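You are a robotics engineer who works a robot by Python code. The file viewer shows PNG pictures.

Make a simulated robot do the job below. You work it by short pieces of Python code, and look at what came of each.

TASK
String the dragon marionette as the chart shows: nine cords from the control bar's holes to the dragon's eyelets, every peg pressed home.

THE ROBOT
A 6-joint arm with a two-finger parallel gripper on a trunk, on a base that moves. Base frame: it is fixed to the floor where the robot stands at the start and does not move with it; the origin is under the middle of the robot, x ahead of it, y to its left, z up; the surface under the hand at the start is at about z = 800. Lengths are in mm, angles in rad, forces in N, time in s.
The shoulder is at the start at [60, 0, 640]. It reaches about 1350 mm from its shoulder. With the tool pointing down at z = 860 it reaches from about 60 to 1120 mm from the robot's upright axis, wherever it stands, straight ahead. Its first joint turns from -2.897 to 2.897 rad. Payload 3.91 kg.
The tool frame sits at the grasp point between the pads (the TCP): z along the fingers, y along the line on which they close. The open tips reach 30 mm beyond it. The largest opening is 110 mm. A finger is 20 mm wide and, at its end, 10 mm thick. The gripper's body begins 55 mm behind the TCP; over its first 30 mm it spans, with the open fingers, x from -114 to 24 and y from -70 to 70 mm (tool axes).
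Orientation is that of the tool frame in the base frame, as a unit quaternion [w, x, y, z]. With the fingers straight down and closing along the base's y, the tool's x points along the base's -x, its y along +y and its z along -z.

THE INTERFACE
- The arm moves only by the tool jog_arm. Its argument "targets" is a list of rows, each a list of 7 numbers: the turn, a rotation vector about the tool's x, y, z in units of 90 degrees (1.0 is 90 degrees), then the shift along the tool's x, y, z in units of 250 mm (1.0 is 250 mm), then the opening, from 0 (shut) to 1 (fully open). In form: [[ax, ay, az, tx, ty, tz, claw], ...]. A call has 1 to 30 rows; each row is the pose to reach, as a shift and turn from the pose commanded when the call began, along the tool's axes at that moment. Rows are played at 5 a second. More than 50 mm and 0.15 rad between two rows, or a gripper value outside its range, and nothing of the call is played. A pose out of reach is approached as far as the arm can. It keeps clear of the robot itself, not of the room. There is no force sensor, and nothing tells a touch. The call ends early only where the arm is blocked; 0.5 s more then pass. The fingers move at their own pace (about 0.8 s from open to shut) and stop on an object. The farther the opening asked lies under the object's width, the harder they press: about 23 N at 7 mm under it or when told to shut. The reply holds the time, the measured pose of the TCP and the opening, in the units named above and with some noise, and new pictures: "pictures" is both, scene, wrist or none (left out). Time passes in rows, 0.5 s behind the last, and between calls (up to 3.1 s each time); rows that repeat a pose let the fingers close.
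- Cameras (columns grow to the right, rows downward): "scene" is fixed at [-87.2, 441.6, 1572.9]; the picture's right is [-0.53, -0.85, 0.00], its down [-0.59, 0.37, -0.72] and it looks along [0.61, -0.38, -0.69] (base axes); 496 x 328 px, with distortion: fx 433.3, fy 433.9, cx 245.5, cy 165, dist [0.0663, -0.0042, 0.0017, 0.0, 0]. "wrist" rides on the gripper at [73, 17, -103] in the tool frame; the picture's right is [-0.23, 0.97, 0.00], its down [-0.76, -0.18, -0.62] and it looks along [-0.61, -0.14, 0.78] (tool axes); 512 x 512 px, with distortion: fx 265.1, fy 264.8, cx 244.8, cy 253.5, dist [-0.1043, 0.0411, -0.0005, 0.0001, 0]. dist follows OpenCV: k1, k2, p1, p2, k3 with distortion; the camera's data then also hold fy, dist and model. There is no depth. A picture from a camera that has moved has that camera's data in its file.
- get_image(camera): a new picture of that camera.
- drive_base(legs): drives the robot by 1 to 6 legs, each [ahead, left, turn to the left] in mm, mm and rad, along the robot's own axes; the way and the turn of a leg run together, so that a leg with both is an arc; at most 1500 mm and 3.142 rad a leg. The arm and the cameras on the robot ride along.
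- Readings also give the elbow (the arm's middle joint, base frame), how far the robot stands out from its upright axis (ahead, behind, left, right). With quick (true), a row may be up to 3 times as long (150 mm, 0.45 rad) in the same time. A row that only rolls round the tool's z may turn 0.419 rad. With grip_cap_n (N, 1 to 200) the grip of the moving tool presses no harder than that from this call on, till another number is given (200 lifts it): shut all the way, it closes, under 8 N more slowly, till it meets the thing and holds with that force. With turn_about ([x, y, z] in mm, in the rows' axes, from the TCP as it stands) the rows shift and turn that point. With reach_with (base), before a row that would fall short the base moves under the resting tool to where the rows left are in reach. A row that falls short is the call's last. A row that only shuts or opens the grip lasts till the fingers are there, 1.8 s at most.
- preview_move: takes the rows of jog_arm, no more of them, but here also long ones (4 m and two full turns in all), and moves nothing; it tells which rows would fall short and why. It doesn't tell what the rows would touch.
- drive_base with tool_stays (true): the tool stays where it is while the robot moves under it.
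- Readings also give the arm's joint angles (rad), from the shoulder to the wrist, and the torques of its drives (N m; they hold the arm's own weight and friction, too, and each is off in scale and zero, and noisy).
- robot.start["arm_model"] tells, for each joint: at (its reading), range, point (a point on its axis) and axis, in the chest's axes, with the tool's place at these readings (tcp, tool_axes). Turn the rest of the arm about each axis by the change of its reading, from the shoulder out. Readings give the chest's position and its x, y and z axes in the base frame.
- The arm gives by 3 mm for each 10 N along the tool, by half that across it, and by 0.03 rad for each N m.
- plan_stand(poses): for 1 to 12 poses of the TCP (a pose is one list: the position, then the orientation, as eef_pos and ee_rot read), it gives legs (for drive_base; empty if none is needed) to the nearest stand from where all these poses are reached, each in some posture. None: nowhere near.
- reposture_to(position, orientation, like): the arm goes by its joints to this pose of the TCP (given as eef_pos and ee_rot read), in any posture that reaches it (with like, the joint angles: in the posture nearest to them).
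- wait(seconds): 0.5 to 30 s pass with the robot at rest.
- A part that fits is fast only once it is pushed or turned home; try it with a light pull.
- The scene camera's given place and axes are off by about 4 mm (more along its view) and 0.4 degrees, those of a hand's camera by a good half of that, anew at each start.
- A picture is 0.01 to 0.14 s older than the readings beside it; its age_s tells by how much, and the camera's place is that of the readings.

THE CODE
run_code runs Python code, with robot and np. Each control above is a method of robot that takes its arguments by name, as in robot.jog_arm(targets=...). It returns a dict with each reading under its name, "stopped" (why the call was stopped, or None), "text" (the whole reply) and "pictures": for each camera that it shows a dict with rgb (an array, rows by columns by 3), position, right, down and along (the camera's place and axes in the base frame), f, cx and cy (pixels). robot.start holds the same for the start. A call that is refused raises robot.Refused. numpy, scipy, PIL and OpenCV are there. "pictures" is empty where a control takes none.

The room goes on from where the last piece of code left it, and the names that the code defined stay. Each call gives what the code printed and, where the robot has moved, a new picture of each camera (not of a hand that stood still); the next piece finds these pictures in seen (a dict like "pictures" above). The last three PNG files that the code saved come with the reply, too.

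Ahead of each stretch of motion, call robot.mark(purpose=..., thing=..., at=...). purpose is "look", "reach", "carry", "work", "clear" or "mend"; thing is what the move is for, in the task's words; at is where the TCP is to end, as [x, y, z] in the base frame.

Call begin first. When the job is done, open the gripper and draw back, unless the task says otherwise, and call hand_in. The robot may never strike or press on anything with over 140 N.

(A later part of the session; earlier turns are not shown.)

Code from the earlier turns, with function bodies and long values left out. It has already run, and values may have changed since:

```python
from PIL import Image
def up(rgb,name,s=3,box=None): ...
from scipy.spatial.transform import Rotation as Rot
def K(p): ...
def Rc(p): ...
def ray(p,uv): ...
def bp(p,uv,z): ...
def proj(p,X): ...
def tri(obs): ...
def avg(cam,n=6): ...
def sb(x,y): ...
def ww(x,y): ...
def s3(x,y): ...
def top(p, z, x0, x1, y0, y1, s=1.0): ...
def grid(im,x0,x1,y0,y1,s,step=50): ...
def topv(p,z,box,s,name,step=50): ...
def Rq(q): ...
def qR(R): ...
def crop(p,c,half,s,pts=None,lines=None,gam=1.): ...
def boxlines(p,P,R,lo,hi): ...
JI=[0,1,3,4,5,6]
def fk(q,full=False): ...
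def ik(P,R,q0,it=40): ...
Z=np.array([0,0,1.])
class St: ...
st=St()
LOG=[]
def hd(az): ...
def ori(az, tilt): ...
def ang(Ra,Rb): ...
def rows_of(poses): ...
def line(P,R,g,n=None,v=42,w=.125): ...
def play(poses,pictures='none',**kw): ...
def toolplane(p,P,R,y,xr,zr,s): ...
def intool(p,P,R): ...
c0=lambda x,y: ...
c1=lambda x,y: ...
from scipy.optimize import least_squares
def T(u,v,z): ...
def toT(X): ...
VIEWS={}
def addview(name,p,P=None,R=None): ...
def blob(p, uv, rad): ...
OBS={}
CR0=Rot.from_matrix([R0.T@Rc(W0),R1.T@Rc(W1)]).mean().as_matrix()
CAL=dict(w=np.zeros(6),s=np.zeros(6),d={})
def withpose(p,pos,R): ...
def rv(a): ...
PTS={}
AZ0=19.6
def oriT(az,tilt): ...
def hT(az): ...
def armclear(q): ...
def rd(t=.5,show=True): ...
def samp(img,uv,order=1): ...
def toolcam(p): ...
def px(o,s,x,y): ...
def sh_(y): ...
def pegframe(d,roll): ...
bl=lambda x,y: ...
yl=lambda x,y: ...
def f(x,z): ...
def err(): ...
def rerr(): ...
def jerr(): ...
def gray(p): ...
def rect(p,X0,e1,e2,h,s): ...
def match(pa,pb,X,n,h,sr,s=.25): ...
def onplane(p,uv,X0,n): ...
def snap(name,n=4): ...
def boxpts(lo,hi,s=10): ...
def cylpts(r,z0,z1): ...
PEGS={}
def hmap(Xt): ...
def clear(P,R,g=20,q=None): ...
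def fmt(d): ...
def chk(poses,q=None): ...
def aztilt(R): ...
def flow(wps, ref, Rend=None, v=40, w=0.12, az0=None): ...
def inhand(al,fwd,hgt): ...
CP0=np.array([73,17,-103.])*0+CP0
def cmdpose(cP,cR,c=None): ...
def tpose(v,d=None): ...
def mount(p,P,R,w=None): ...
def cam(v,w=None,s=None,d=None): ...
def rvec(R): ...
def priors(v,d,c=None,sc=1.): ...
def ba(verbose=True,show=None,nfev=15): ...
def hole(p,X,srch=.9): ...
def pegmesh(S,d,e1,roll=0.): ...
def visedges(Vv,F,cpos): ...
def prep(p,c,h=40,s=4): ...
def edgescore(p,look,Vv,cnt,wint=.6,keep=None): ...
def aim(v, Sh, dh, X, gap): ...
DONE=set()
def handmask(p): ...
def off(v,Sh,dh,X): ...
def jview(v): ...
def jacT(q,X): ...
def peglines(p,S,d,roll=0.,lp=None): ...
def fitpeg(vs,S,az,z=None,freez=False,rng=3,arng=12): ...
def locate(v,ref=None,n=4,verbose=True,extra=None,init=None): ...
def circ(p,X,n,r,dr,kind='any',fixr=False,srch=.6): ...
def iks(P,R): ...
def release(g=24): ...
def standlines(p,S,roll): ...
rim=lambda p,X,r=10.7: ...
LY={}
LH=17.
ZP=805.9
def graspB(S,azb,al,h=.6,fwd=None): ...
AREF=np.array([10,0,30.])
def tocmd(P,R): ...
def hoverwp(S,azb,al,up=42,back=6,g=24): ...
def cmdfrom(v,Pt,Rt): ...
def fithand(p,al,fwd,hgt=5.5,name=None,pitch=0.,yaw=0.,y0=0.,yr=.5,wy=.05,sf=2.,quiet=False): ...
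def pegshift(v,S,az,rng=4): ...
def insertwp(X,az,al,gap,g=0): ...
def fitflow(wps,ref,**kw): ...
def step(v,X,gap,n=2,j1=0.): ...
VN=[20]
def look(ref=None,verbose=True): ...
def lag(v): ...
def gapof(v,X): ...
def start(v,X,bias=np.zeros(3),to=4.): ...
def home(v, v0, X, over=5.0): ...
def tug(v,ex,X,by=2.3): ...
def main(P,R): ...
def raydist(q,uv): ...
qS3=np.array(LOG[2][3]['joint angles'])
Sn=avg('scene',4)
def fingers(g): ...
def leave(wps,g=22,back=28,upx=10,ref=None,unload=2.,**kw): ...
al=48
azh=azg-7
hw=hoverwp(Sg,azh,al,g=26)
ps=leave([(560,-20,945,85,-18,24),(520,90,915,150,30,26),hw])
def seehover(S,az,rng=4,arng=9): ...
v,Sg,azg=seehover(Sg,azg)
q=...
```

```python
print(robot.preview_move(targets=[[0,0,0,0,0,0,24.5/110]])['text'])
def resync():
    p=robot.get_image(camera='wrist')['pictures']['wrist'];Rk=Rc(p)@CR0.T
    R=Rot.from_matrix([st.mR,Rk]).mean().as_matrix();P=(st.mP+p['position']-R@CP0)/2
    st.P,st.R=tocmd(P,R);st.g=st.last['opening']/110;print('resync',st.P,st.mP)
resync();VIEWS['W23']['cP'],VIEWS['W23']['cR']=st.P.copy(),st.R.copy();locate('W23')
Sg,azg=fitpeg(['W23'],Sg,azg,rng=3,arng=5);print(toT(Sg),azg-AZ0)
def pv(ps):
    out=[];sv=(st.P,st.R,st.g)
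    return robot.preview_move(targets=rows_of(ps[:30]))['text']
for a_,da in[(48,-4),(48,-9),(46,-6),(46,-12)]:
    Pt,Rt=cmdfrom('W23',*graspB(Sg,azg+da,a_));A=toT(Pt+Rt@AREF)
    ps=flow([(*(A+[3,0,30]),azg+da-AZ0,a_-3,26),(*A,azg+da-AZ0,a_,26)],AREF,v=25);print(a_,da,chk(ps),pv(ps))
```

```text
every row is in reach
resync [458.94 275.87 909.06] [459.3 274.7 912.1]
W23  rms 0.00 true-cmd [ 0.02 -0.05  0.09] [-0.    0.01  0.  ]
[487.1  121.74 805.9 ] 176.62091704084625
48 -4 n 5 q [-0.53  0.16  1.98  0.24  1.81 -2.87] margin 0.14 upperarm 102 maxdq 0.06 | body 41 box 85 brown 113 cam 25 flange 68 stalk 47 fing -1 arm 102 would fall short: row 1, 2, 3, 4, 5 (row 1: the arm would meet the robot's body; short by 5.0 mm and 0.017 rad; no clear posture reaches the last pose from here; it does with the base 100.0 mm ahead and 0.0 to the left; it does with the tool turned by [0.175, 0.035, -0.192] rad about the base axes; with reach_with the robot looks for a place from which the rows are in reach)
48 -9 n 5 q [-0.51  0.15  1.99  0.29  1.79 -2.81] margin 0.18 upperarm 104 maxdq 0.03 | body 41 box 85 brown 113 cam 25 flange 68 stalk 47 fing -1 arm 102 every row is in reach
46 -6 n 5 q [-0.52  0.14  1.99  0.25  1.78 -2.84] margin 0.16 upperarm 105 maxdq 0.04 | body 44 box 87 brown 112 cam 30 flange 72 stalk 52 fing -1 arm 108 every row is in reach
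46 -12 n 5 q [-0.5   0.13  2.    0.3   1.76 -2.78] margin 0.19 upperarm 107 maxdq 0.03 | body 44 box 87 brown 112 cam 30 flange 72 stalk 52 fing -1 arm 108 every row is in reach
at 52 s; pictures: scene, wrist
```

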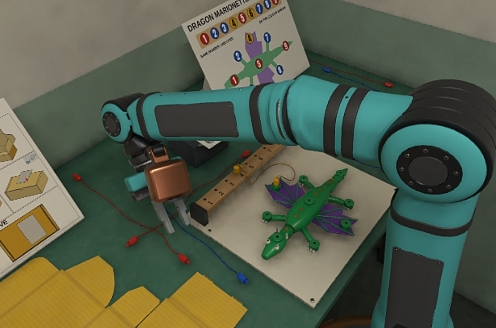

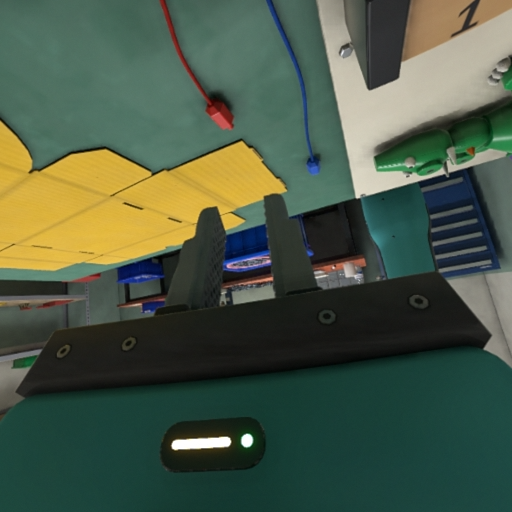

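```python
def go(ps,**kw):
    t=pv(ps)
    if t.strip()!='every row is in reach': raise RuntimeError(t)
    r=play(ps,**kw)
    if 'out of reach' in r['text']: raise RuntimeError(r['text'])
    return r
def seelow(al,fwd0,h0,yaw=0.,k=2.05):
    v=look(verbose=False)
    S,d,im=fithand(VIEWS[v],al,fwd0,hgt=h0,yr=3,wy=.001,name='b.png',sf=.1,yaw=yaw,y0=0)
    _,d0,n0=inhand(al,0,0);rear=S-d*LH-AREF;sl=np.tan(np.radians(62-al))
    e=(h0-rear@n0)/(1-sl*k);print('hand higher than planned by %.2f; fwd est %.1f; mid y %.2f'%(e,fwd0+k*e,(S-d*4.5-d*8)[1]))
    return v,e,(S-d*12.5)[1]
al=47;azh=azg-8;fw=2.4+20*np.cos(np.radians(al))
Sp=Sg-hd(azg)*12.5+hd(azh)*12.5
Pt,Rt=cmdfrom('W23',*graspB(Sp,azh,al));A=toT(Pt+Rt@AREF)
ps=flow([(*(A+[3,0,30]),azh-AZ0,al-3,26),(*(A+[0,0,2.5]),azh-AZ0,al,26)],AREF,v=25,Rend=Rt)
r=go(ps)
v,e,ym=seelow(al,fw,2.9,yaw=8,k=1.2)
```

```text
t 53.0 cmd [448.36 284.79 829.36] err [-1.96 -3.99 -1.76] rot err deg [ 0.01  0.26 -0.14] open 25.5
in hand: height 5.51 y -0.75 fwd 15.9 roll 1 deg; score 5.95
hand higher than planned by -3.85; fwd est 11.4; mid y -2.49
at 53 s; pictures: scene, wrist, b.png
```

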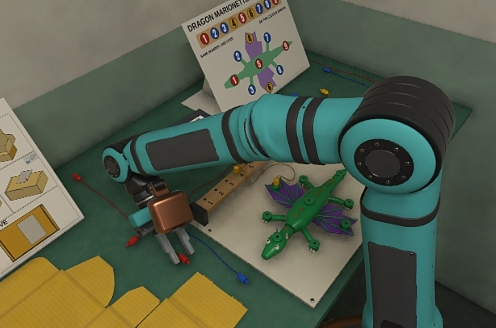

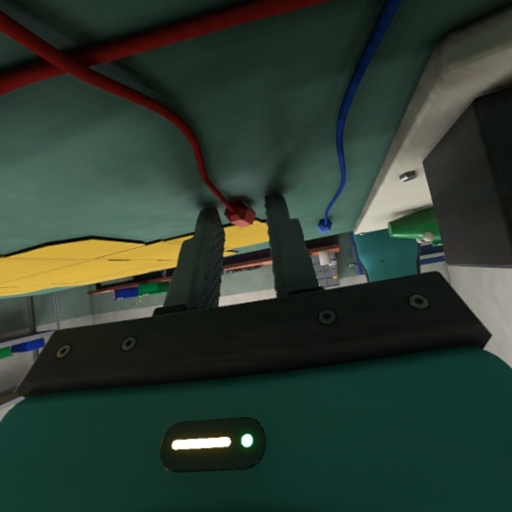

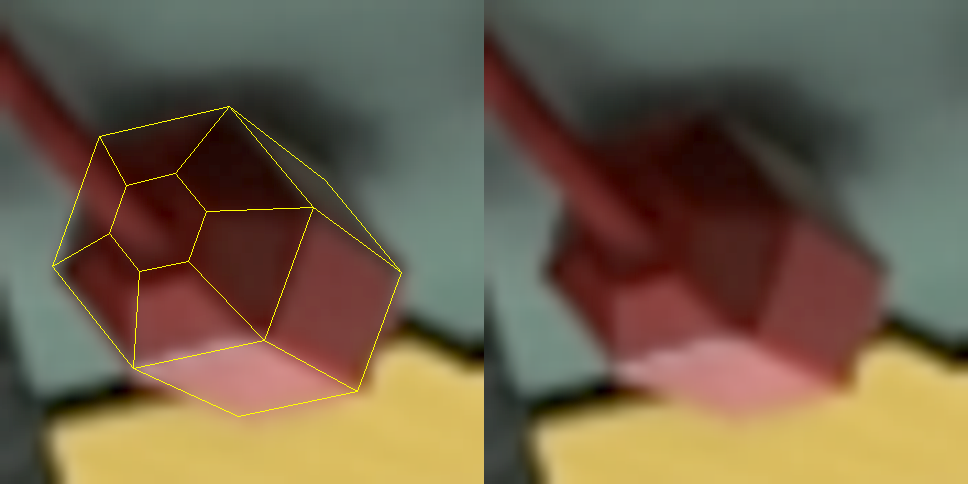

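```python
vl=v
ims=[]
for vv,c_ in[('W0',ww(772,77)),('S',sb(237,720)),('W23',(345,50)),(vl,(407,176))]:
    im,o_=crop(VIEWS[vv],c_,(14,14),14,gam=.7);ims.append(im);print(vv,o_)
Image.fromarray(np.hstack(ims)).save('a.png')
_=fithand(VIEWS[vl],al,15,yr=3,wy=.001,sf=30,yaw=8)
print(VIEWS[vl]['position']-st.mR@CP0-st.P)
```

```text
W0 (294, 16)
S (195, 216)
W23 (331, 36)
W24 (393, 162)
in hand: height 4.71 y -1.27 fwd 19.1 roll 1 deg; score 6.04
[-1.56 -3.33 -1.15]
at 53 s; pictures: a.png
```

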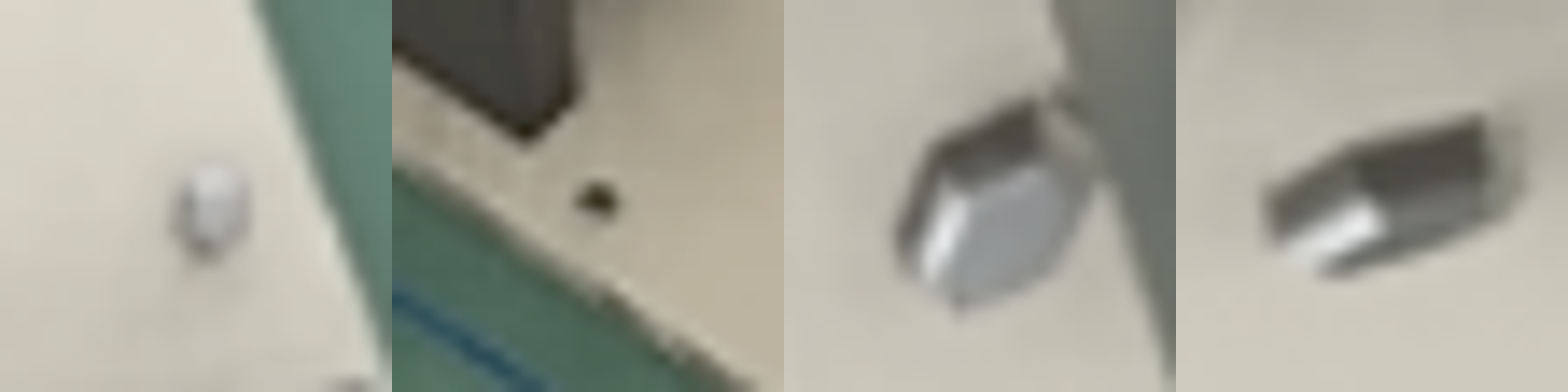

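```python
dc=np.array([-2.0,-3.0,-3.2]);st.P=st.P+dc;VIEWS[vl]['cP']=st.P.copy();CAL['t'].pop(vl)
scr={'W0':px((294,16),14,208,208),'S':px((195,216),14,597-392,203),'W23':px((331,36),14,995-784,205),vl:px((393,162),14,1393-1176,193)}
Xs,e=tri([(cam(k),scr[k]) for k in['W0','S']]);print(toT(Xs),e)
Sb,ab=fitpeg(['W23'],*LY['b4n'],rng=3,arng=8);print(toT(Sb),ab-AZ0)
ob={'scr':scr,'r':{k:pegshift(k,Sg,azg,8) for k in['W23',vl]},'b':{k:pegshift(k,Sb,ab,5) for k in['W23',vl]}}
ob['r']['S']=proj(cam('S'),LY['r1n'][0]-hd(LY['r1n'][1])*8);ob['b']['S']=proj(cam('S'),LY['b4n'][0]-hd(LY['b4n'][1])*8)
def f(x):
    D={'W23':x[:6],vl:x[6:12]};Xp=dict(zip(ob,x[12:].reshape(3,3)))
    r=[priors('W23',x[:6],sc=1.5),priors(vl,x[6:12],sc=1.5),[(Xp['r'][2]-ZP)/.4,(Xp['b'][2]-ZP)/.4]]
    for n,o_ in ob.items():
        for k,uv in o_.items(): r.append((proj(cam(k,d=D.get(k)),Xp[n])-uv)/.5)
    return np.concatenate(r)
r=least_squares(f,np.r_[np.zeros(12),Xs,Sg-hd(azg)*8,Sb-hd(ab)*8],x_scale='jac');x=r.x;print(np.abs(r.fun[38:]).max()*.5,x[:3],x[6:9])
P,R=tpose(vl,x[6:12]);rel=R.T@(x[15:18]+hd(azg)*8-P)-AREF;_,d0,n0=inhand(al,0,0);print('fwd',rel@d0,'height',rel@n0,'y',rel[1],'true-cmd',P-cmdpose(st.P,st.R)[0])
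LY['b4n']=(x[18:21]+hd(ab)*8,ab)
```

```text
[498.66  33.71 808.97] [array([0.2, 0.1]), array([ 0.1, -0. ])]
[363.91  83.25 805.9 ] 171.4977384216326
0.5177823301913236 [-0.23 -0.74 -1.14] [ 1.17 -0.33  0.18]
fwd 15.233170724003527 height 5.830985514749345 y -0.4748097531238591 true-cmd [ 1.19 -0.85  0.28]
at 53 s; pictures: none, as the robot has not moved
```

```python
def grip(dz,al,fw,dl=None):
    P=st.P+Z*dz+(0 if dl is None else dl)
    r=go(([(P,st.R,st.g)] if np.linalg.norm(P-st.P)>.3 else [])+[(P,st.R,0.)])
    v='W%d'%VN[0];VN[0]+=1;snap(v);return fithand(VIEWS[v],al,fw,name='b.png',sf=.7)[:2]
fw=15.7
Sh,dh=grip(0,al,fw)
def search(X,al,azs,g=22,mn=2):
    for az in azs:
        R=oriT(az,al-90);P=X-R@inhand(al,2.4+20*np.cos(np.radians(al)),5.4)[0];m=main(P,R);q=None if m is None else np.insert(m[0],2,0);cl=clear(P,R,g,q)
        if min(v for k,v in cl.items() if k!='fing')>mn: print(az,m,fmt(cl))
print(toT(PTS['E1']));search(PTS['E1'],al,range(0,150,15))
```

```text
t 53.5 cmd [446.36 281.79 826.16] err [ 0.44 -0.99  1.44] rot err deg [-0.09  0.25 -0.09] open 12.6
in hand: height 5.95 y 0.40 fwd 16.7 roll 3 deg; score 6.16
[358.14 -22.82 843.  ]
0 (array([-0.33, -0.15,  2.2 , -0.01,  1.85, -0.01]), 0.16) body 71 box 79 brown 6 cam 188 flange 118 stalk 191 fing -5 arm 114
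45 (array([-0.6 , -0.21,  2.25, -0.36,  1.77, -0.47]), 0.24) body 64 box 79 brown 18 cam 145 flange 125 stalk 157 fing -5 arm 162
60 (array([-0.68, -0.25,  2.29, -0.46,  1.71, -0.63]), 0.28) body 57 box 86 brown 25 cam 145 flange 125 stalk 155 fing -5 arm 162
75 (array([-0.76, -0.31,  2.33, -0.56,  1.64, -0.78]), 0.24) body 57 box 86 brown 25 cam 145 flange 125 stalk 155 fing -5 arm 157
90 (array([-0.82, -0.38,  2.38, -0.65,  1.56, -0.94]), 0.19) body 57 box 86 brown 25 cam 146 flange 125 stalk 155 fing -5 arm 157
105 (array([-0.87, -0.46,  2.43, -0.72,  1.46, -1.11]), 0.14) body 57 box 86 brown 25 cam 148 flange 125 stalk 197 fing -5 arm 157
120 (array([-0.9 , -0.55,  2.47, -0.78,  1.33, -1.3 ]), 0.09) body 57 box 86 brown 25 cam 149 flange 125 stalk 195 fing -5 arm 162
135 (array([-0.88, -0.64,  2.52, -0.8 ,  1.18, -1.54]), 0.05) body 64 box 79 brown 25 cam 150 flange 125 stalk 191 fing -5 arm 162
at 54 s; pictures: scene, wrist, b.png
```

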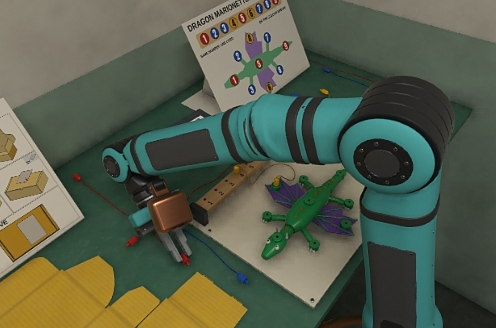

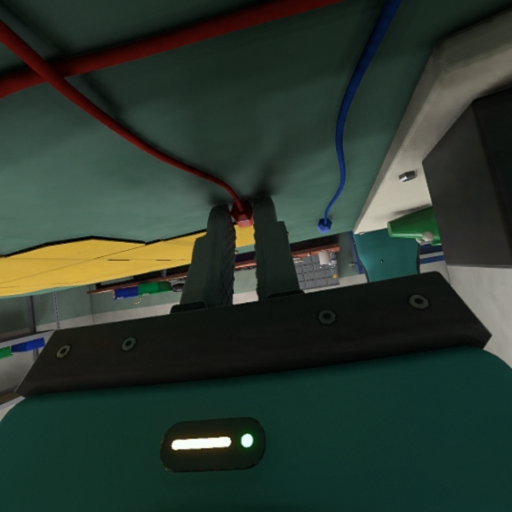

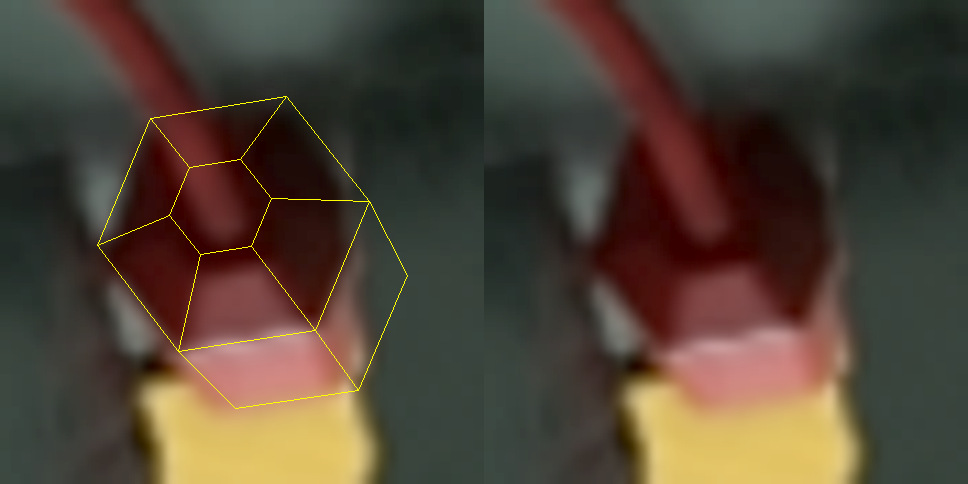

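```python
az=80;X=PTS['E1']
ps=fitflow([(465,120,835,163,32,0),(345,110,875,120,-10,0),(352,40,885,88,-38,0),insertwp(X+hT(az)*21,az,al,26)],Sh)
print(chk(ps))
robot.mark(purpose='carry',thing='red peg to eyelet 1 (head)',at=(X-oriT(az,al-90)@Sh).tolist())
r=go(ps)
v=look();c=cam(v);Sh,dh,im=fithand(VIEWS[v],al,fw,name='b.png',sf=.7);_=fithand(VIEWS[v],al,fw,sf=30)
Image.fromarray(crop(c,(256,170),(256,170),3,pts=[proj(c,X) for n,X in PTS.items() if n[0] in 'E'])[0]).save('a.png')
```

```text
n 20 q [-0.83 -0.32  2.29 -0.57  1.67 -0.82] margin 0.19 upperarm 111 maxdq 0.18 | body 53 box 95 brown 45 cam 41 flange 82 stalk 64 fing 6 arm 119
t 58.6 cmd [338.33 141.34 899.39] err [0.47 2.66 1.51] rot err deg [0.2  0.18 0.1 ] open 12.6
W26 E2 E5 E7 H1 H2 H3 E3 E6 rms 0.15 true-cmd [ 1.35  3.1  -0.18] [0.33 0.14 0.12]
in hand: height 6.55 y 0.50 fwd 15.9 roll -3 deg; score 5.67
in hand: height 5.65 y -0.12 fwd 19.6 roll -1 deg; score 5.71
at 59 s; pictures: scene, wrist, b.png, a.png
```

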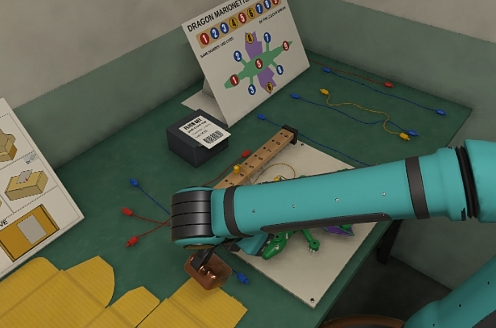

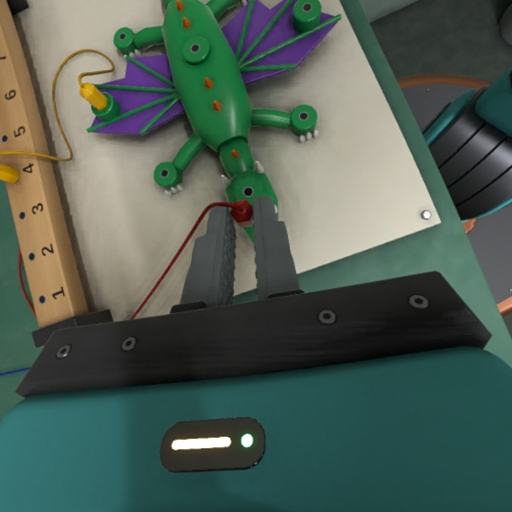

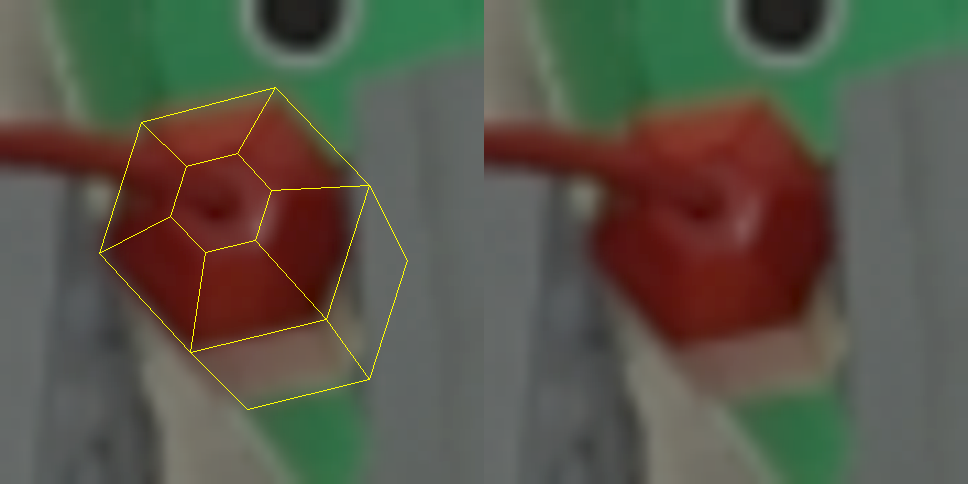

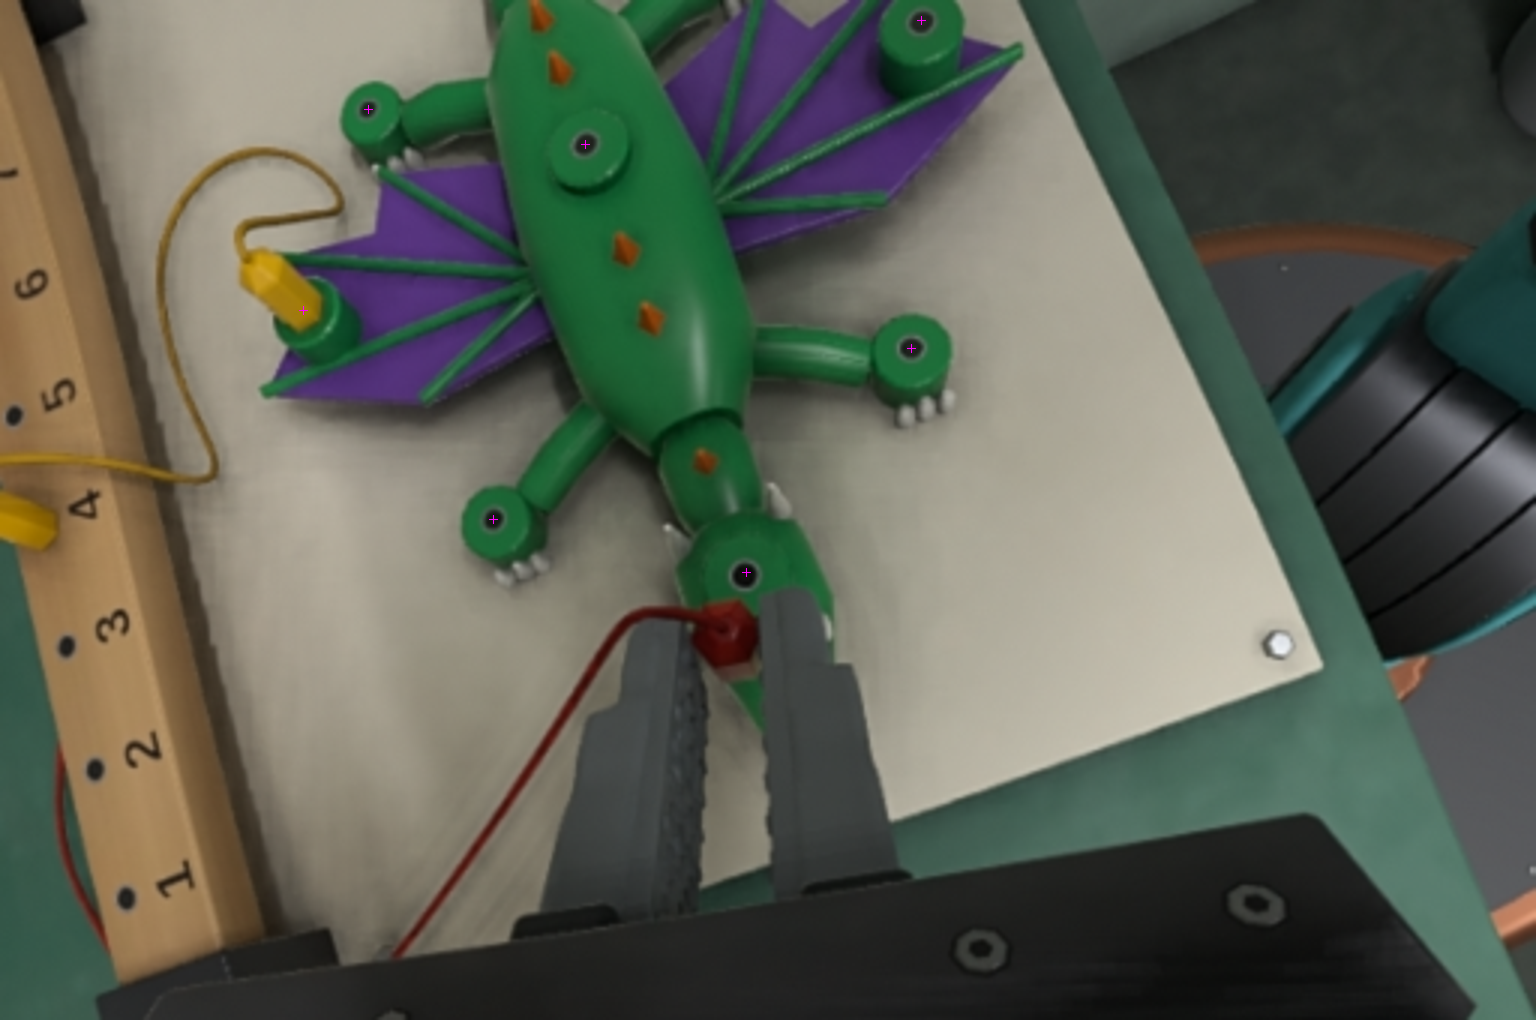

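```python
def priors(v,d,c=None,sc=1.):
    p=VIEWS[v];P,R=tpose(v,d);Rk=Rc(p)@CR0.T;cP,cR=cmdpose(p['cP'],p['cR'],c)
    return np.r_[d[:3]/1.3,d[3:]/.002,(P+R@CP0-p['position'])/1.5,rvec(R@Rk.T)/.002,(P-cP)/1.5,rvec(R@cR.T)/.006]/sc
for v_ in['W20','W21','W22']:
    for k in [k for k in OBS if k[0]==v_]: del OBS[k]
OBS[(v,'E1')]=hole(cam(v),PTS['E1'],.5)[0]
ba(show=[v,'S'])
X=PTS['E1'];fw=17.
Sh,dh,im=fithand(VIEWS[v],al,fw,sf=.7)
def over(v,X,gap=13.,bias=np.zeros(3)):
    Pt,Rt=aim(v,Sh,dh,X,gap);ps=line(Pt+bias,Rt,0,n=4)
    ps=[(P+Z*k,R,g) for (P,R,g),k in zip(ps,[1,2.5,1,0])]
    go(ps);v2=look();off(v2,Sh,dh,X);return v2
v=over(v,X,13.5)
```

```text
wrist [1.84 0.95 1.58] [-0.07  0.15 -0.05] scene [-1.32  2.79 -2.75] [-0.   -0.29 -0.07] cmd [ 0.24 -0.29  1.22] [ 0.04  0.07 -0.05]
W26 9 rms 0.03 worst E5 0.05 true-read [ 0.58 -0.24 -0.29] true-cmd [ 1.08  2.36 -0.28] [0.29 0.08 0.15]
S 27 rms 0.13 worst C6 0.55 
E1 [358.6  -22.59 842.5 ] [0.54 0.63 1.38]
E2 [420.1  -72.64 821.47] [0.44 0.43 0.72]
E3 [296.38 -71.99 821.33] [0.51 0.51 0.76]
E4 [ 449.85 -146.84  838.87] [0.46 0.45 1.07]
E5 [ 357.89 -142.16  851.38] [0.42 0.44 0.69]
E6 [ 265.87 -145.85  839.2 ] [0.52 0.88 0.99]
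E7 [ 419.36 -220.38  821.63] [0.44 0.46 0.75]
E8 [ 295.55 -219.74  821.33] [0.49 0.55 0.79]
E9 [ 356.84 -288.57  824.7 ] [0.48 0.79 0.96]
H1 [543.28  -3.39 847.41] [0.51 0.49 0.69]
H5 [ 542.5  -151.18  847.42] [0.46 0.39 0.68]
H9 [ 541.73 -298.92  847.39] [0.54 0.45 0.68]
in hand: height 6.24 y 0.18 fwd 17.3 roll -1 deg; score 5.69
t 59.9 cmd [340.9  117.84 887.17] err [1.1  1.66 1.73] rot err deg [ 0.38 -0.17  0.21] open 12.6
W27 E2 E5 E7 H1 H2 H3 E3 E6 rms 0.04 true-cmd [1.3  1.2  0.88] [ 0.37 -0.17  0.18]
tip-hole: along hand -1.14, across -0.19; shoulder gap 14.63; lean 0.26 deg
at 60 s; pictures: scene, wrist
```

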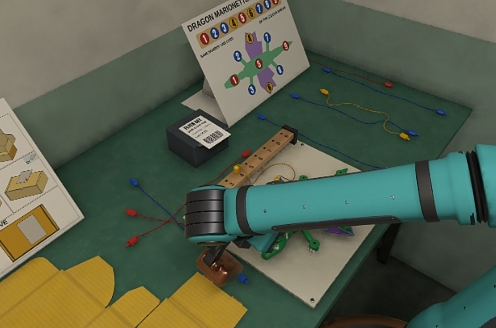

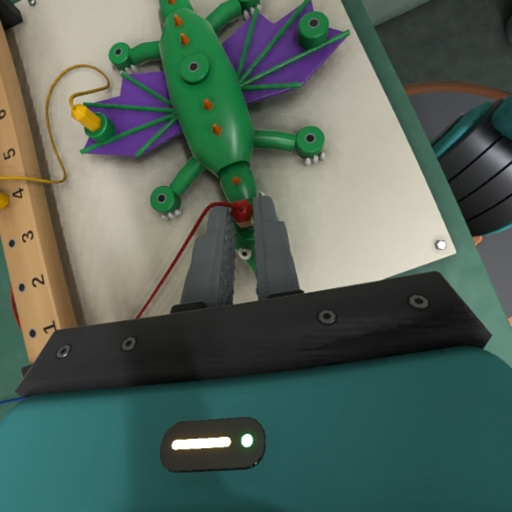

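```python
def start(v,X,bias=np.zeros(3),to=4.):
    dl=step(v,X,to)+bias;g0=gapof(v,X)
    P=st.P+dl*[1,1,0];top_=min(0,11.8-g0)
    zs=[top_*.6,top_,top_+(dl[2]-top_)*.45,dl[2]] if top_<-2 else [top_,top_+(dl[2]-top_)*.45,dl[2]]
    r=go([(P+Z*z,st.R,0) for z in zs])
    v2=look();off(v2,Sh,dh,X);print('extra lag %.2f'%(lag(v2)-lag(v))[2],r['joint torques']);return v2
def seat(v0,X,thing,to=4.,bias=np.zeros(3)):
    robot.mark(purpose='work',thing=thing,at=(st.P-Z*gapof(v0,X)).tolist())
    v=start(v0,X,bias,to);ex=(lag(v)-lag(v0))[2]
    S2,_,im=fithand(VIEWS[v],al,(Sh-AREF)@dh,sf=.7,name='b.png')
    if ex>3.6 or gapof(v,X)>7.6 or np.linalg.norm(S2-Sh)>1.3: print('NOT IN?');return v,False
    v,ex=home(v,v0,X)
    if not(ex>3. and gapof(v,X)<3.): print('NOT HOME?');return v,False
    g0=gapof(v,X);v=tug(v,ex,X,2.6)
    return v,gapof(v,X)-g0<1.
v0=v;v,ok=seat(v0,X,'press the red peg into eyelet 1');print(ok)
```

```text
step [ -0.38   1.1  -10.63] dq [ -2.87   8.31  14.73   2.05 -17.57  15.19]
t 61.4 cmd [340.52 118.93 876.55] err [-0.92  1.27  4.75] rot err deg [0.11 0.   0.04] open 12.8
W28 E2 E5 E7 H1 H2 E3 E6 rms 0.04 true-cmd [0.66 1.25 3.51] [ 0.14 -0.09  0.11]
tip-hole: along hand 0.02, across 0.74; shoulder gap 6.71; lean 0.23 deg
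extra lag 2.71 [-1.6, -1.82, -1.48, -16.35, -0.26, -0.58, -0.17]
in hand: height 6.02 y 0.11 fwd 16.8 roll 1 deg; score 4.94
t 62.5 cmd [340.52 118.93 867.55] err [0.88 2.37 6.55] rot err deg [-0.38 -0.28  0.31] open 12.8
W29 E2 E5 E7 H1 E3 rms 0.07 true-cmd [0.68 2.08 5.73] [-0.36 -0.33  0.26]
tip-hole: along hand 0.45, across 0.42; shoulder gap 0.13; lean 0.76 deg
pressed: extra lag 5.13 [-0.33, 0.22, -1.45, -10.23, 1.65, -0.82, -0.29]
in hand: height 5.75 y -0.24 fwd 16.8 roll -1 deg; score 4.88
t 63.2 cmd [340.52 118.93 875.27] err [ 1.18  1.87 -0.87] rot err deg [0.44 0.12 0.27] open 12.8
W30 E2 E5 E7 H1 E3 rms 0.04 true-cmd [ 0.93  1.64 -1.74] [0.41 0.02 0.14]
pull: hand rose -0.04 of 2.6 [-0.43, -5.45, -1.21, -20.09, -1.57, 1.74, -0.2]
True
at 63 s; pictures: scene, wrist, b.png
```

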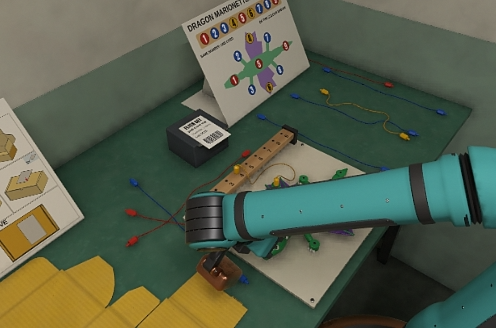

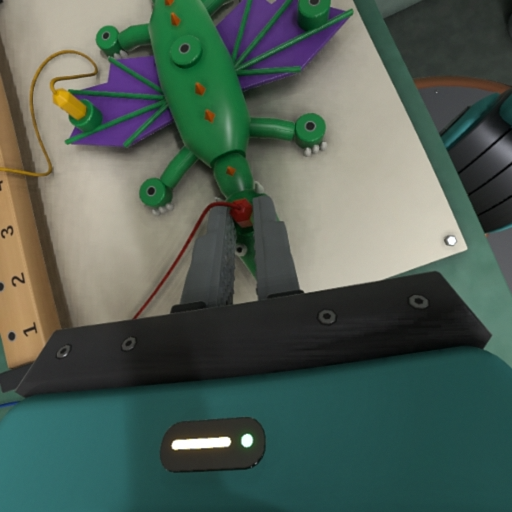

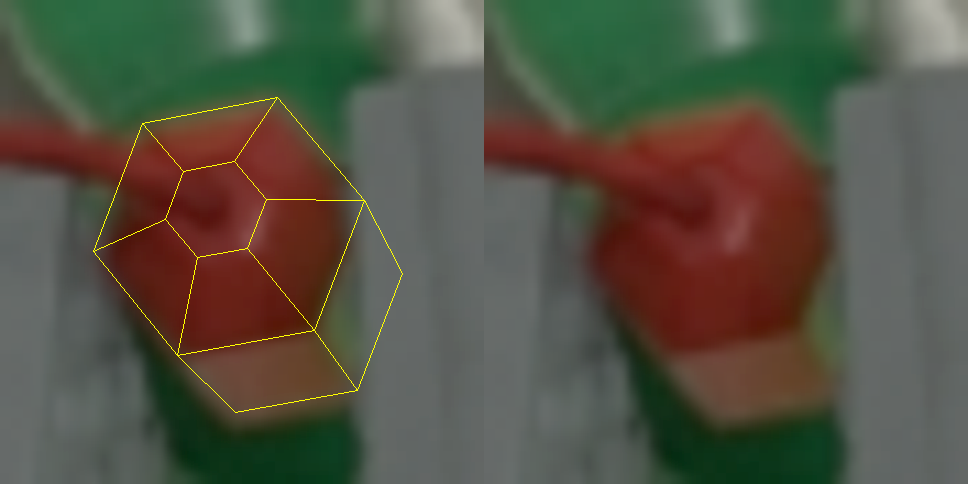

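```python
def forget(vs):
    for k in [k for k in OBS if k[0] in vs]: del OBS[k]
forget(['W28','W29','W30'])
DONE.add('E1');PEGS['e1']=(358.6,-22.6,864,7)
def scenepeg(uv,az,name='c.png',z=None,rng=4,arng=20):
    p=addview('Sx',avg('scene',6));c=cam('Sx')
    S=bp(c,np.array(uv,float),z or ZP)+hd(az+AZ0)*6;S,a=fitpeg(['Sx'],S,az+AZ0,rng=rng,arng=arng);print('peg',toT(S),a-AZ0)
    Image.fromarray(np.hstack([crop(c,proj(c,S-hd(a)*4),(30,22),11,lines=l,gam=.7)[0] for l in(peglines(c,S,hd(a)),None)])).save(name)
    return S,a
Sg,azg=scenepeg((129,212),10)
al=50
for da in(0,-10,10):
    P,R=graspB(Sg,azg+da,al);m=main(P,R);print(da,m,fmt(clear(P,R,24,np.insert(m[0],2,0))))
```

```text
peg [683.66 105.86 805.9 ] 16.432647777358362
0 (array([-0.5 , -0.12,  2.3 ,  0.82,  0.13, -0.9 ]), 0.27) body 40 box 85 brown 114 cam 22 flange 31 stalk 44 fing 0 arm 52
-10 (array([-0.57, -0.12,  2.3 , -0.79,  0.13,  0.86]), 0.27) body 40 box 85 brown 114 cam 22 flange 65 stalk 44 fing 0 arm 89
10 (array([-0.43, -0.1 ,  2.28,  1.17,  0.31, -1.4 ]), 0.28) body 40 box 85 brown 114 cam -29 flange 21 stalk 44 fing 0 arm 45
at 63 s; pictures: c.png
```

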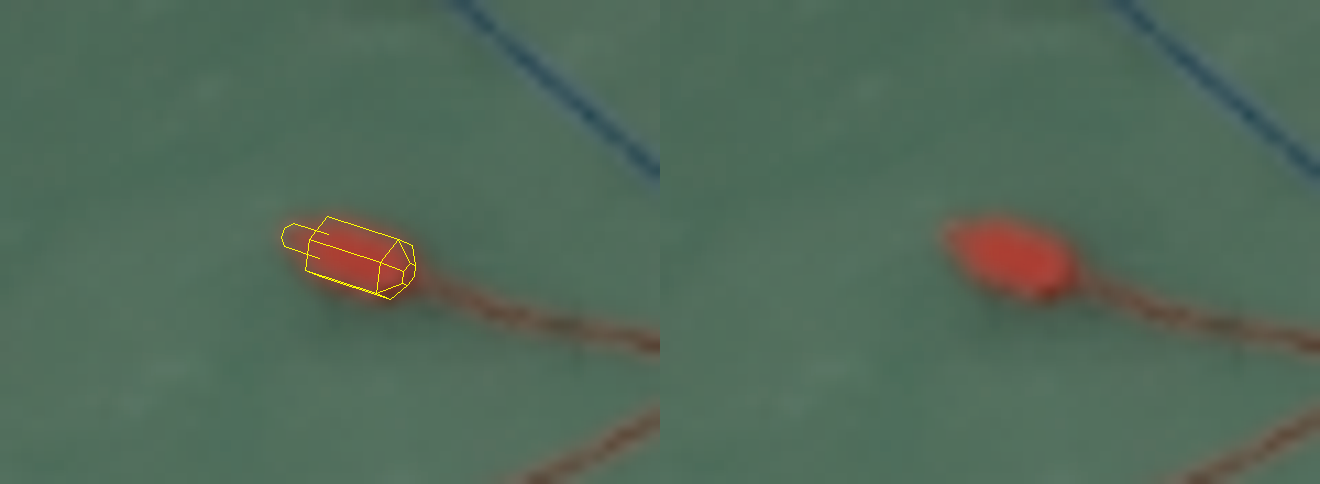

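```python
al=46;azh=azg-6
hw=hoverwp(Sg,azh,al,g=26)
ps=leave([(450,50,925,55,-15,24),(600,100,905,20,30,26),hw]);print(chk(ps[2:]))
def marks_go(ps,first,second,at2,k=4):
    robot.mark(purpose='reach',thing=second+' (after letting go of '+first+')',at=np.asarray(at2).tolist());return go(ps)
r=marks_go(ps,'the peg in eyelet 1','second peg of red cord 1',graspB(Sg,azh,al)[0])
v,Sg,azg=seehover(Sg,azg)
```

```text
n 19 q [-0.54 -0.16  2.23 -0.05  0.27  0.07] margin 0.24 upperarm 153 maxdq 0.18 | body 77 box 99 brown 37 cam 72 flange 114 stalk 95 fing 3 arm 120
t 68.3 cmd [576.53 310.69 869.23] err [1.07 1.11 3.17] rot err deg [ 0.12  0.12 -0.14] open 25.9
W31 peg [683.86 106.6  805.9 ] az 14.7 shift [0.2  0.74 0.  ]
at 68 s; pictures: scene, wrist, b.png
```

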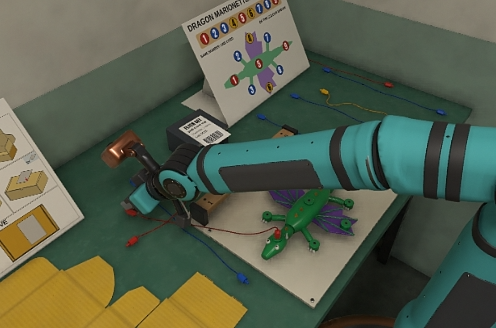

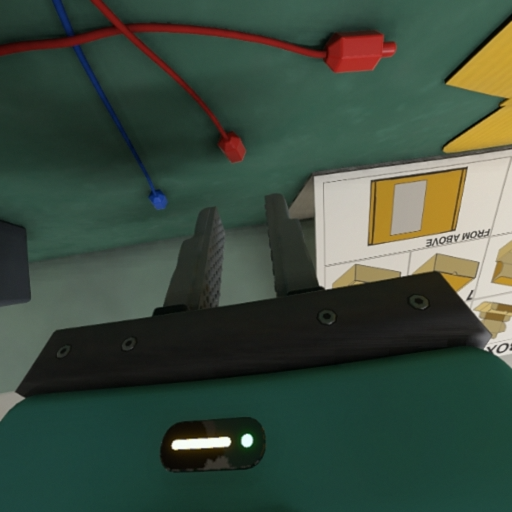

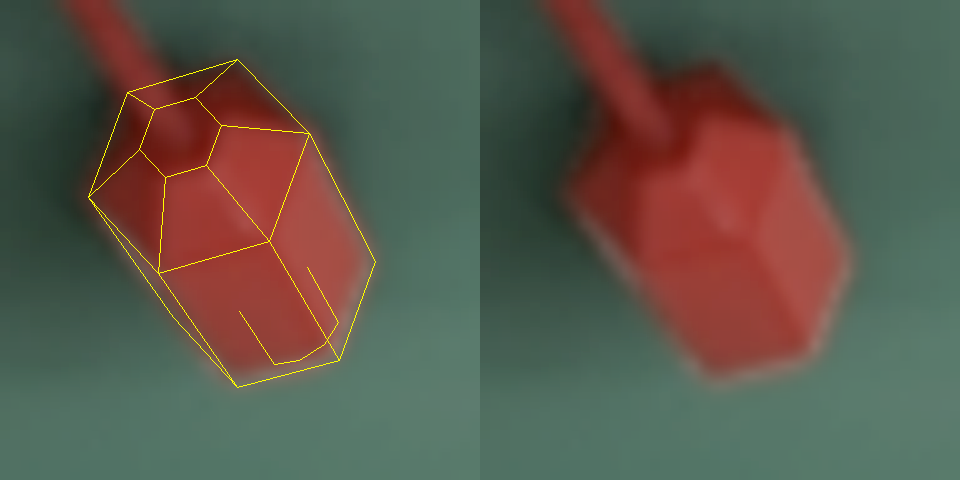

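```python
def down(v,S,azg,azh,al,g=24,up=1.2):
    Sp=S-hd(azg)*12.5+hd(azh)*12.5
    Pt,Rt=cmdfrom(v,*graspB(Sp,azh,al));ps=line(Pt+Z*up,Rt,g/110,n=4);print(chk(ps));go(ps)
    c=cam(v);k=np.hypot(*(S-c['position'])[:2])/(c['position'][2]-S[2])
    fw=2.4+20*np.cos(np.radians(al))
    v2,e,ym=seelow(al,fw,5.4-up,yaw=azg-azh,k=k*.8)
    return v2,e,ym,fw+k*.8*e,-(up+e)
azh=azg-3
vl,e,ym,fw,dz=down(v,Sg,azg,azh,al);print(dz)
```

```text
n 4 q [-0.54 -0.11  2.27  0.03  0.18 -0.04] margin 0.29 upperarm 148 maxdq 0.04 | body 44 box 87 brown 112 cam 30 flange 72 stalk 52 fing -1 arm 77
t 69.7 cmd [581.83 312.47 827.01] err [0.97 1.23 1.49] rot err deg [ 0.13 -0.01  0.02] open 24.7
in hand: height 4.76 y 0.58 fwd 16.3 roll 0 deg; score 5.43
hand higher than planned by -1.01; fwd est 14.7; mid y -0.07
-0.1870939944699015
at 70 s; pictures: scene, wrist, b.png
```

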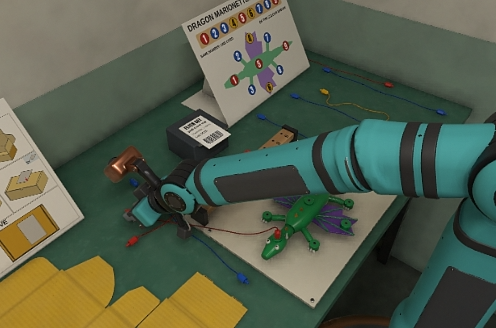

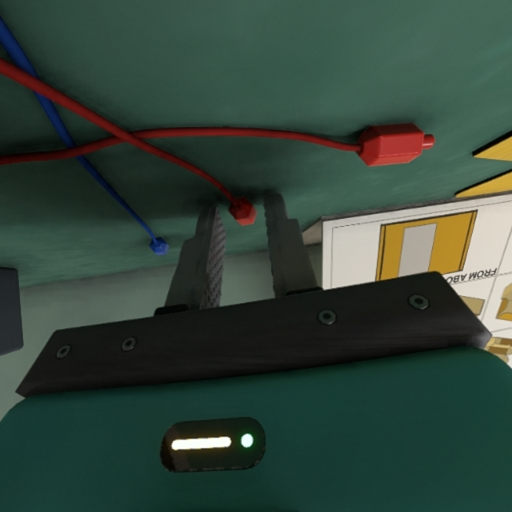

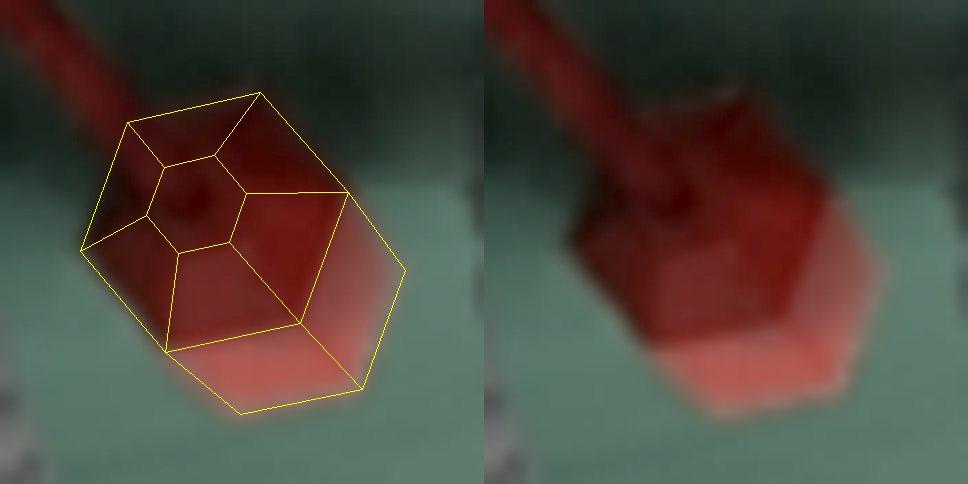

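```python
def cross(vh,vl,S,az,others,al):
    ob={'t':{k:pegshift(k,S,az,4) for k in(vh,vl)}};X0=[S-hd(az)*8];oth=[]
    for n in others:
        S2,a2=fitpeg([vh],*LY[n],rng=3,arng=6);oth.append((n,a2));X0.append(S2-hd(a2)*8);ob[n]={k:pegshift(k,S2,a2,7) for k in(vh,vl)}
    def f(x):
        D={vh:x[:6],vl:x[6:12]};Xp=dict(zip(ob,x[12:].reshape(-1,3)))
        r=[priors(vh,x[:6]),priors(vl,x[6:12]),[(X[2]-ZP)/.15 for X in Xp.values()]]
        for n,o_ in ob.items():
            for k,uv in o_.items(): r.append((proj(cam(k,d=D.get(k)),Xp[n])-uv)/.4)
        return np.concatenate(r)
    r=least_squares(f,np.r_[np.zeros(12),np.concatenate(X0)],x_scale='jac',loss='soft_l1');x=r.x
    P,R=tpose(vl,x[6:12]);rel=R.T@(x[12:15]+hd(az)*8-P)-AREF;_,d0,n0=inhand(al,0,0)
    print('cross: fwd %.1f height %.1f; worst px %.1f'%(rel@d0,rel@n0,np.abs(r.fun[36+len(ob):]).max()*.4))
    for i,(n,a2) in enumerate(oth): LY[n]=(x[15+3*i:18+3*i]+hd(a2)*8,a2)
    return rel@d0,rel@n0
fw,hg=cross(v,vl,Sg,azg,['r2l','b4f'],al)
bk=float(np.clip(16.2-fw,-2,2)) if abs(16.2-fw)>.9 else 0.
Sh,dh=grip(-max(0,5.3-hg),al,fw+bk,-hd(azh)*bk);fw+=bk
search(PTS['H1'],al,range(0,100,15))
```

```text
cross: fwd 16.1 height 4.9; worst px 0.2
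t 70.7 cmd [581.83 312.47 826.64] err [1.27 1.73 1.56] rot err deg [ 0.17 -0.16  0.04] open 12.7
in hand: height 4.94 y 0.11 fwd 16.0 roll -2 deg; score 5.21
0 (array([-0.37,  0.16,  1.86,  0.02,  1.89,  0.02]), 0.11) body 97 box 89 brown 27 cam 193 flange 127 stalk 201 fing 2 arm 164
15 (array([-0.43,  0.15,  1.86, -0.13,  1.88, -0.16]), 0.12) body 97 box 89 brown 27 cam 193 flange 127 stalk 201 fing -2 arm 164
30 (array([-0.5 ,  0.13,  1.89, -0.26,  1.84, -0.34]), 0.16) body 97 box 89 brown 27 cam 149 flange 127 stalk 201 fing -2 arm 164
45 (array([-0.56,  0.1 ,  1.93, -0.39,  1.78, -0.52]), 0.23) body 97 box 89 brown 27 cam 149 flange 127 stalk 201 fing 1 arm 164
60 (array([-0.61,  0.06,  1.98, -0.51,  1.69, -0.68]), 0.32) body 80 box 89 brown 27 cam 149 flange 127 stalk 201 fing 2 arm 164
75 (array([-0.66,  0.01,  2.04, -0.62,  1.58, -0.84]), 0.42) body 80 box 89 brown 27 cam 148 flange 127 stalk 201 fing 2 arm 164
90 (array([-0.7 , -0.06,  2.1 , -0.72,  1.46, -1.  ]), 0.46) body 80 box 89 brown 27 cam 149 flange 127 stalk 201 fing 2 arm 164
at 71 s; pictures: scene, wrist, b.png
```

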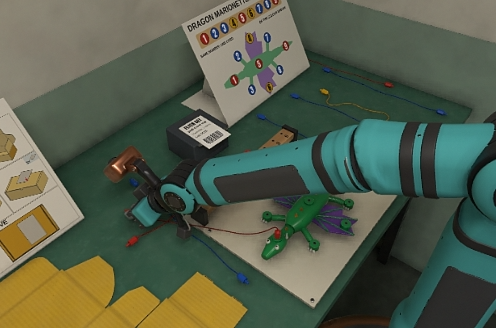

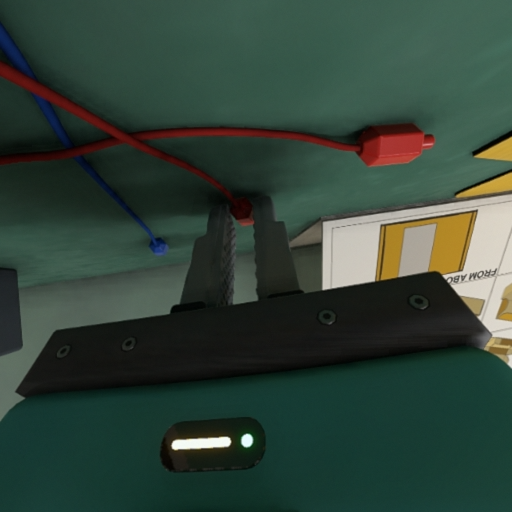

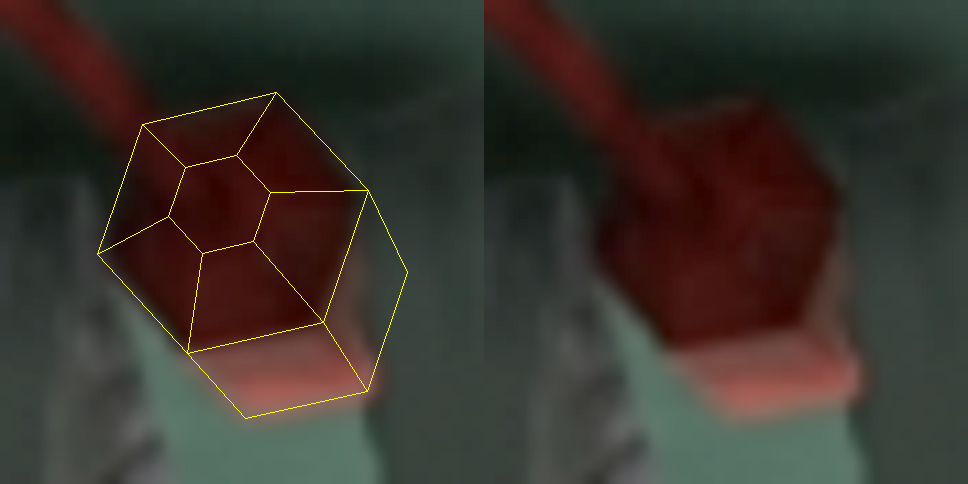

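```python
def carry(wps,X,az,thing,gap=15.,anchor=None,**kw):
    global Sh,dh
    ps=fitflow(list(wps)+[insertwp(X,az,al,gap)],Sh,**kw);print(chk(ps))
    if anchor is not None:
        dmax=max(np.linalg.norm(P+R@(Sh-dh*20)-anchor-Z*20) for P,R,g in ps);print('farthest from anchor %.0f'%dmax);assert dmax<345
    robot.mark(purpose='carry',thing=thing,at=(ps[-1][0]-Z*gap).tolist())
    go(ps)
    v=look();Sh,dh,im=fithand(VIEWS[v],al,fw,name='b.png',sf=.7);off(v,Sh,dh,X)
    up(VIEWS[v]['rgb'],'a.png',2.6,(0,0,512,340));return v
X=PTS['H1'];az=62
v=carry([(660,100,850,15,36,0),(560,65,975,30,0,0),(515,20,990,48,-28,0),(537,2,905,60,-42,0)],X,az,'second red peg to hole 1',anchor=PTS['E1'])
```

```text
n 18 q [-0.62  0.05  1.97 -0.53  1.7  -0.72] margin 0.16 upperarm 123 maxdq 0.20 | body 60 box 102 brown 41 cam 50 flange 88 stalk 73 fing 13 arm 99
farthest from anchor 326
t 75.0 cmd [516.45 201.94 891.75] err [0.55 2.16 3.45] rot err deg [ 0.18 -0.04 -0.34] open 12.7
W34 E2 H2 H3 H5 H6 H7 rms 0.06 true-cmd [0.26 1.38 2.55] [ 0.09 -0.09 -0.18]
in hand: height 5.00 y -0.04 fwd 16.4 roll 2 deg; score 5.69
tip-hole: along hand 1.54, across -0.17; shoulder gap 17.09; lean 0.13 deg
at 75 s; pictures: scene, wrist, b.png, a.png
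```

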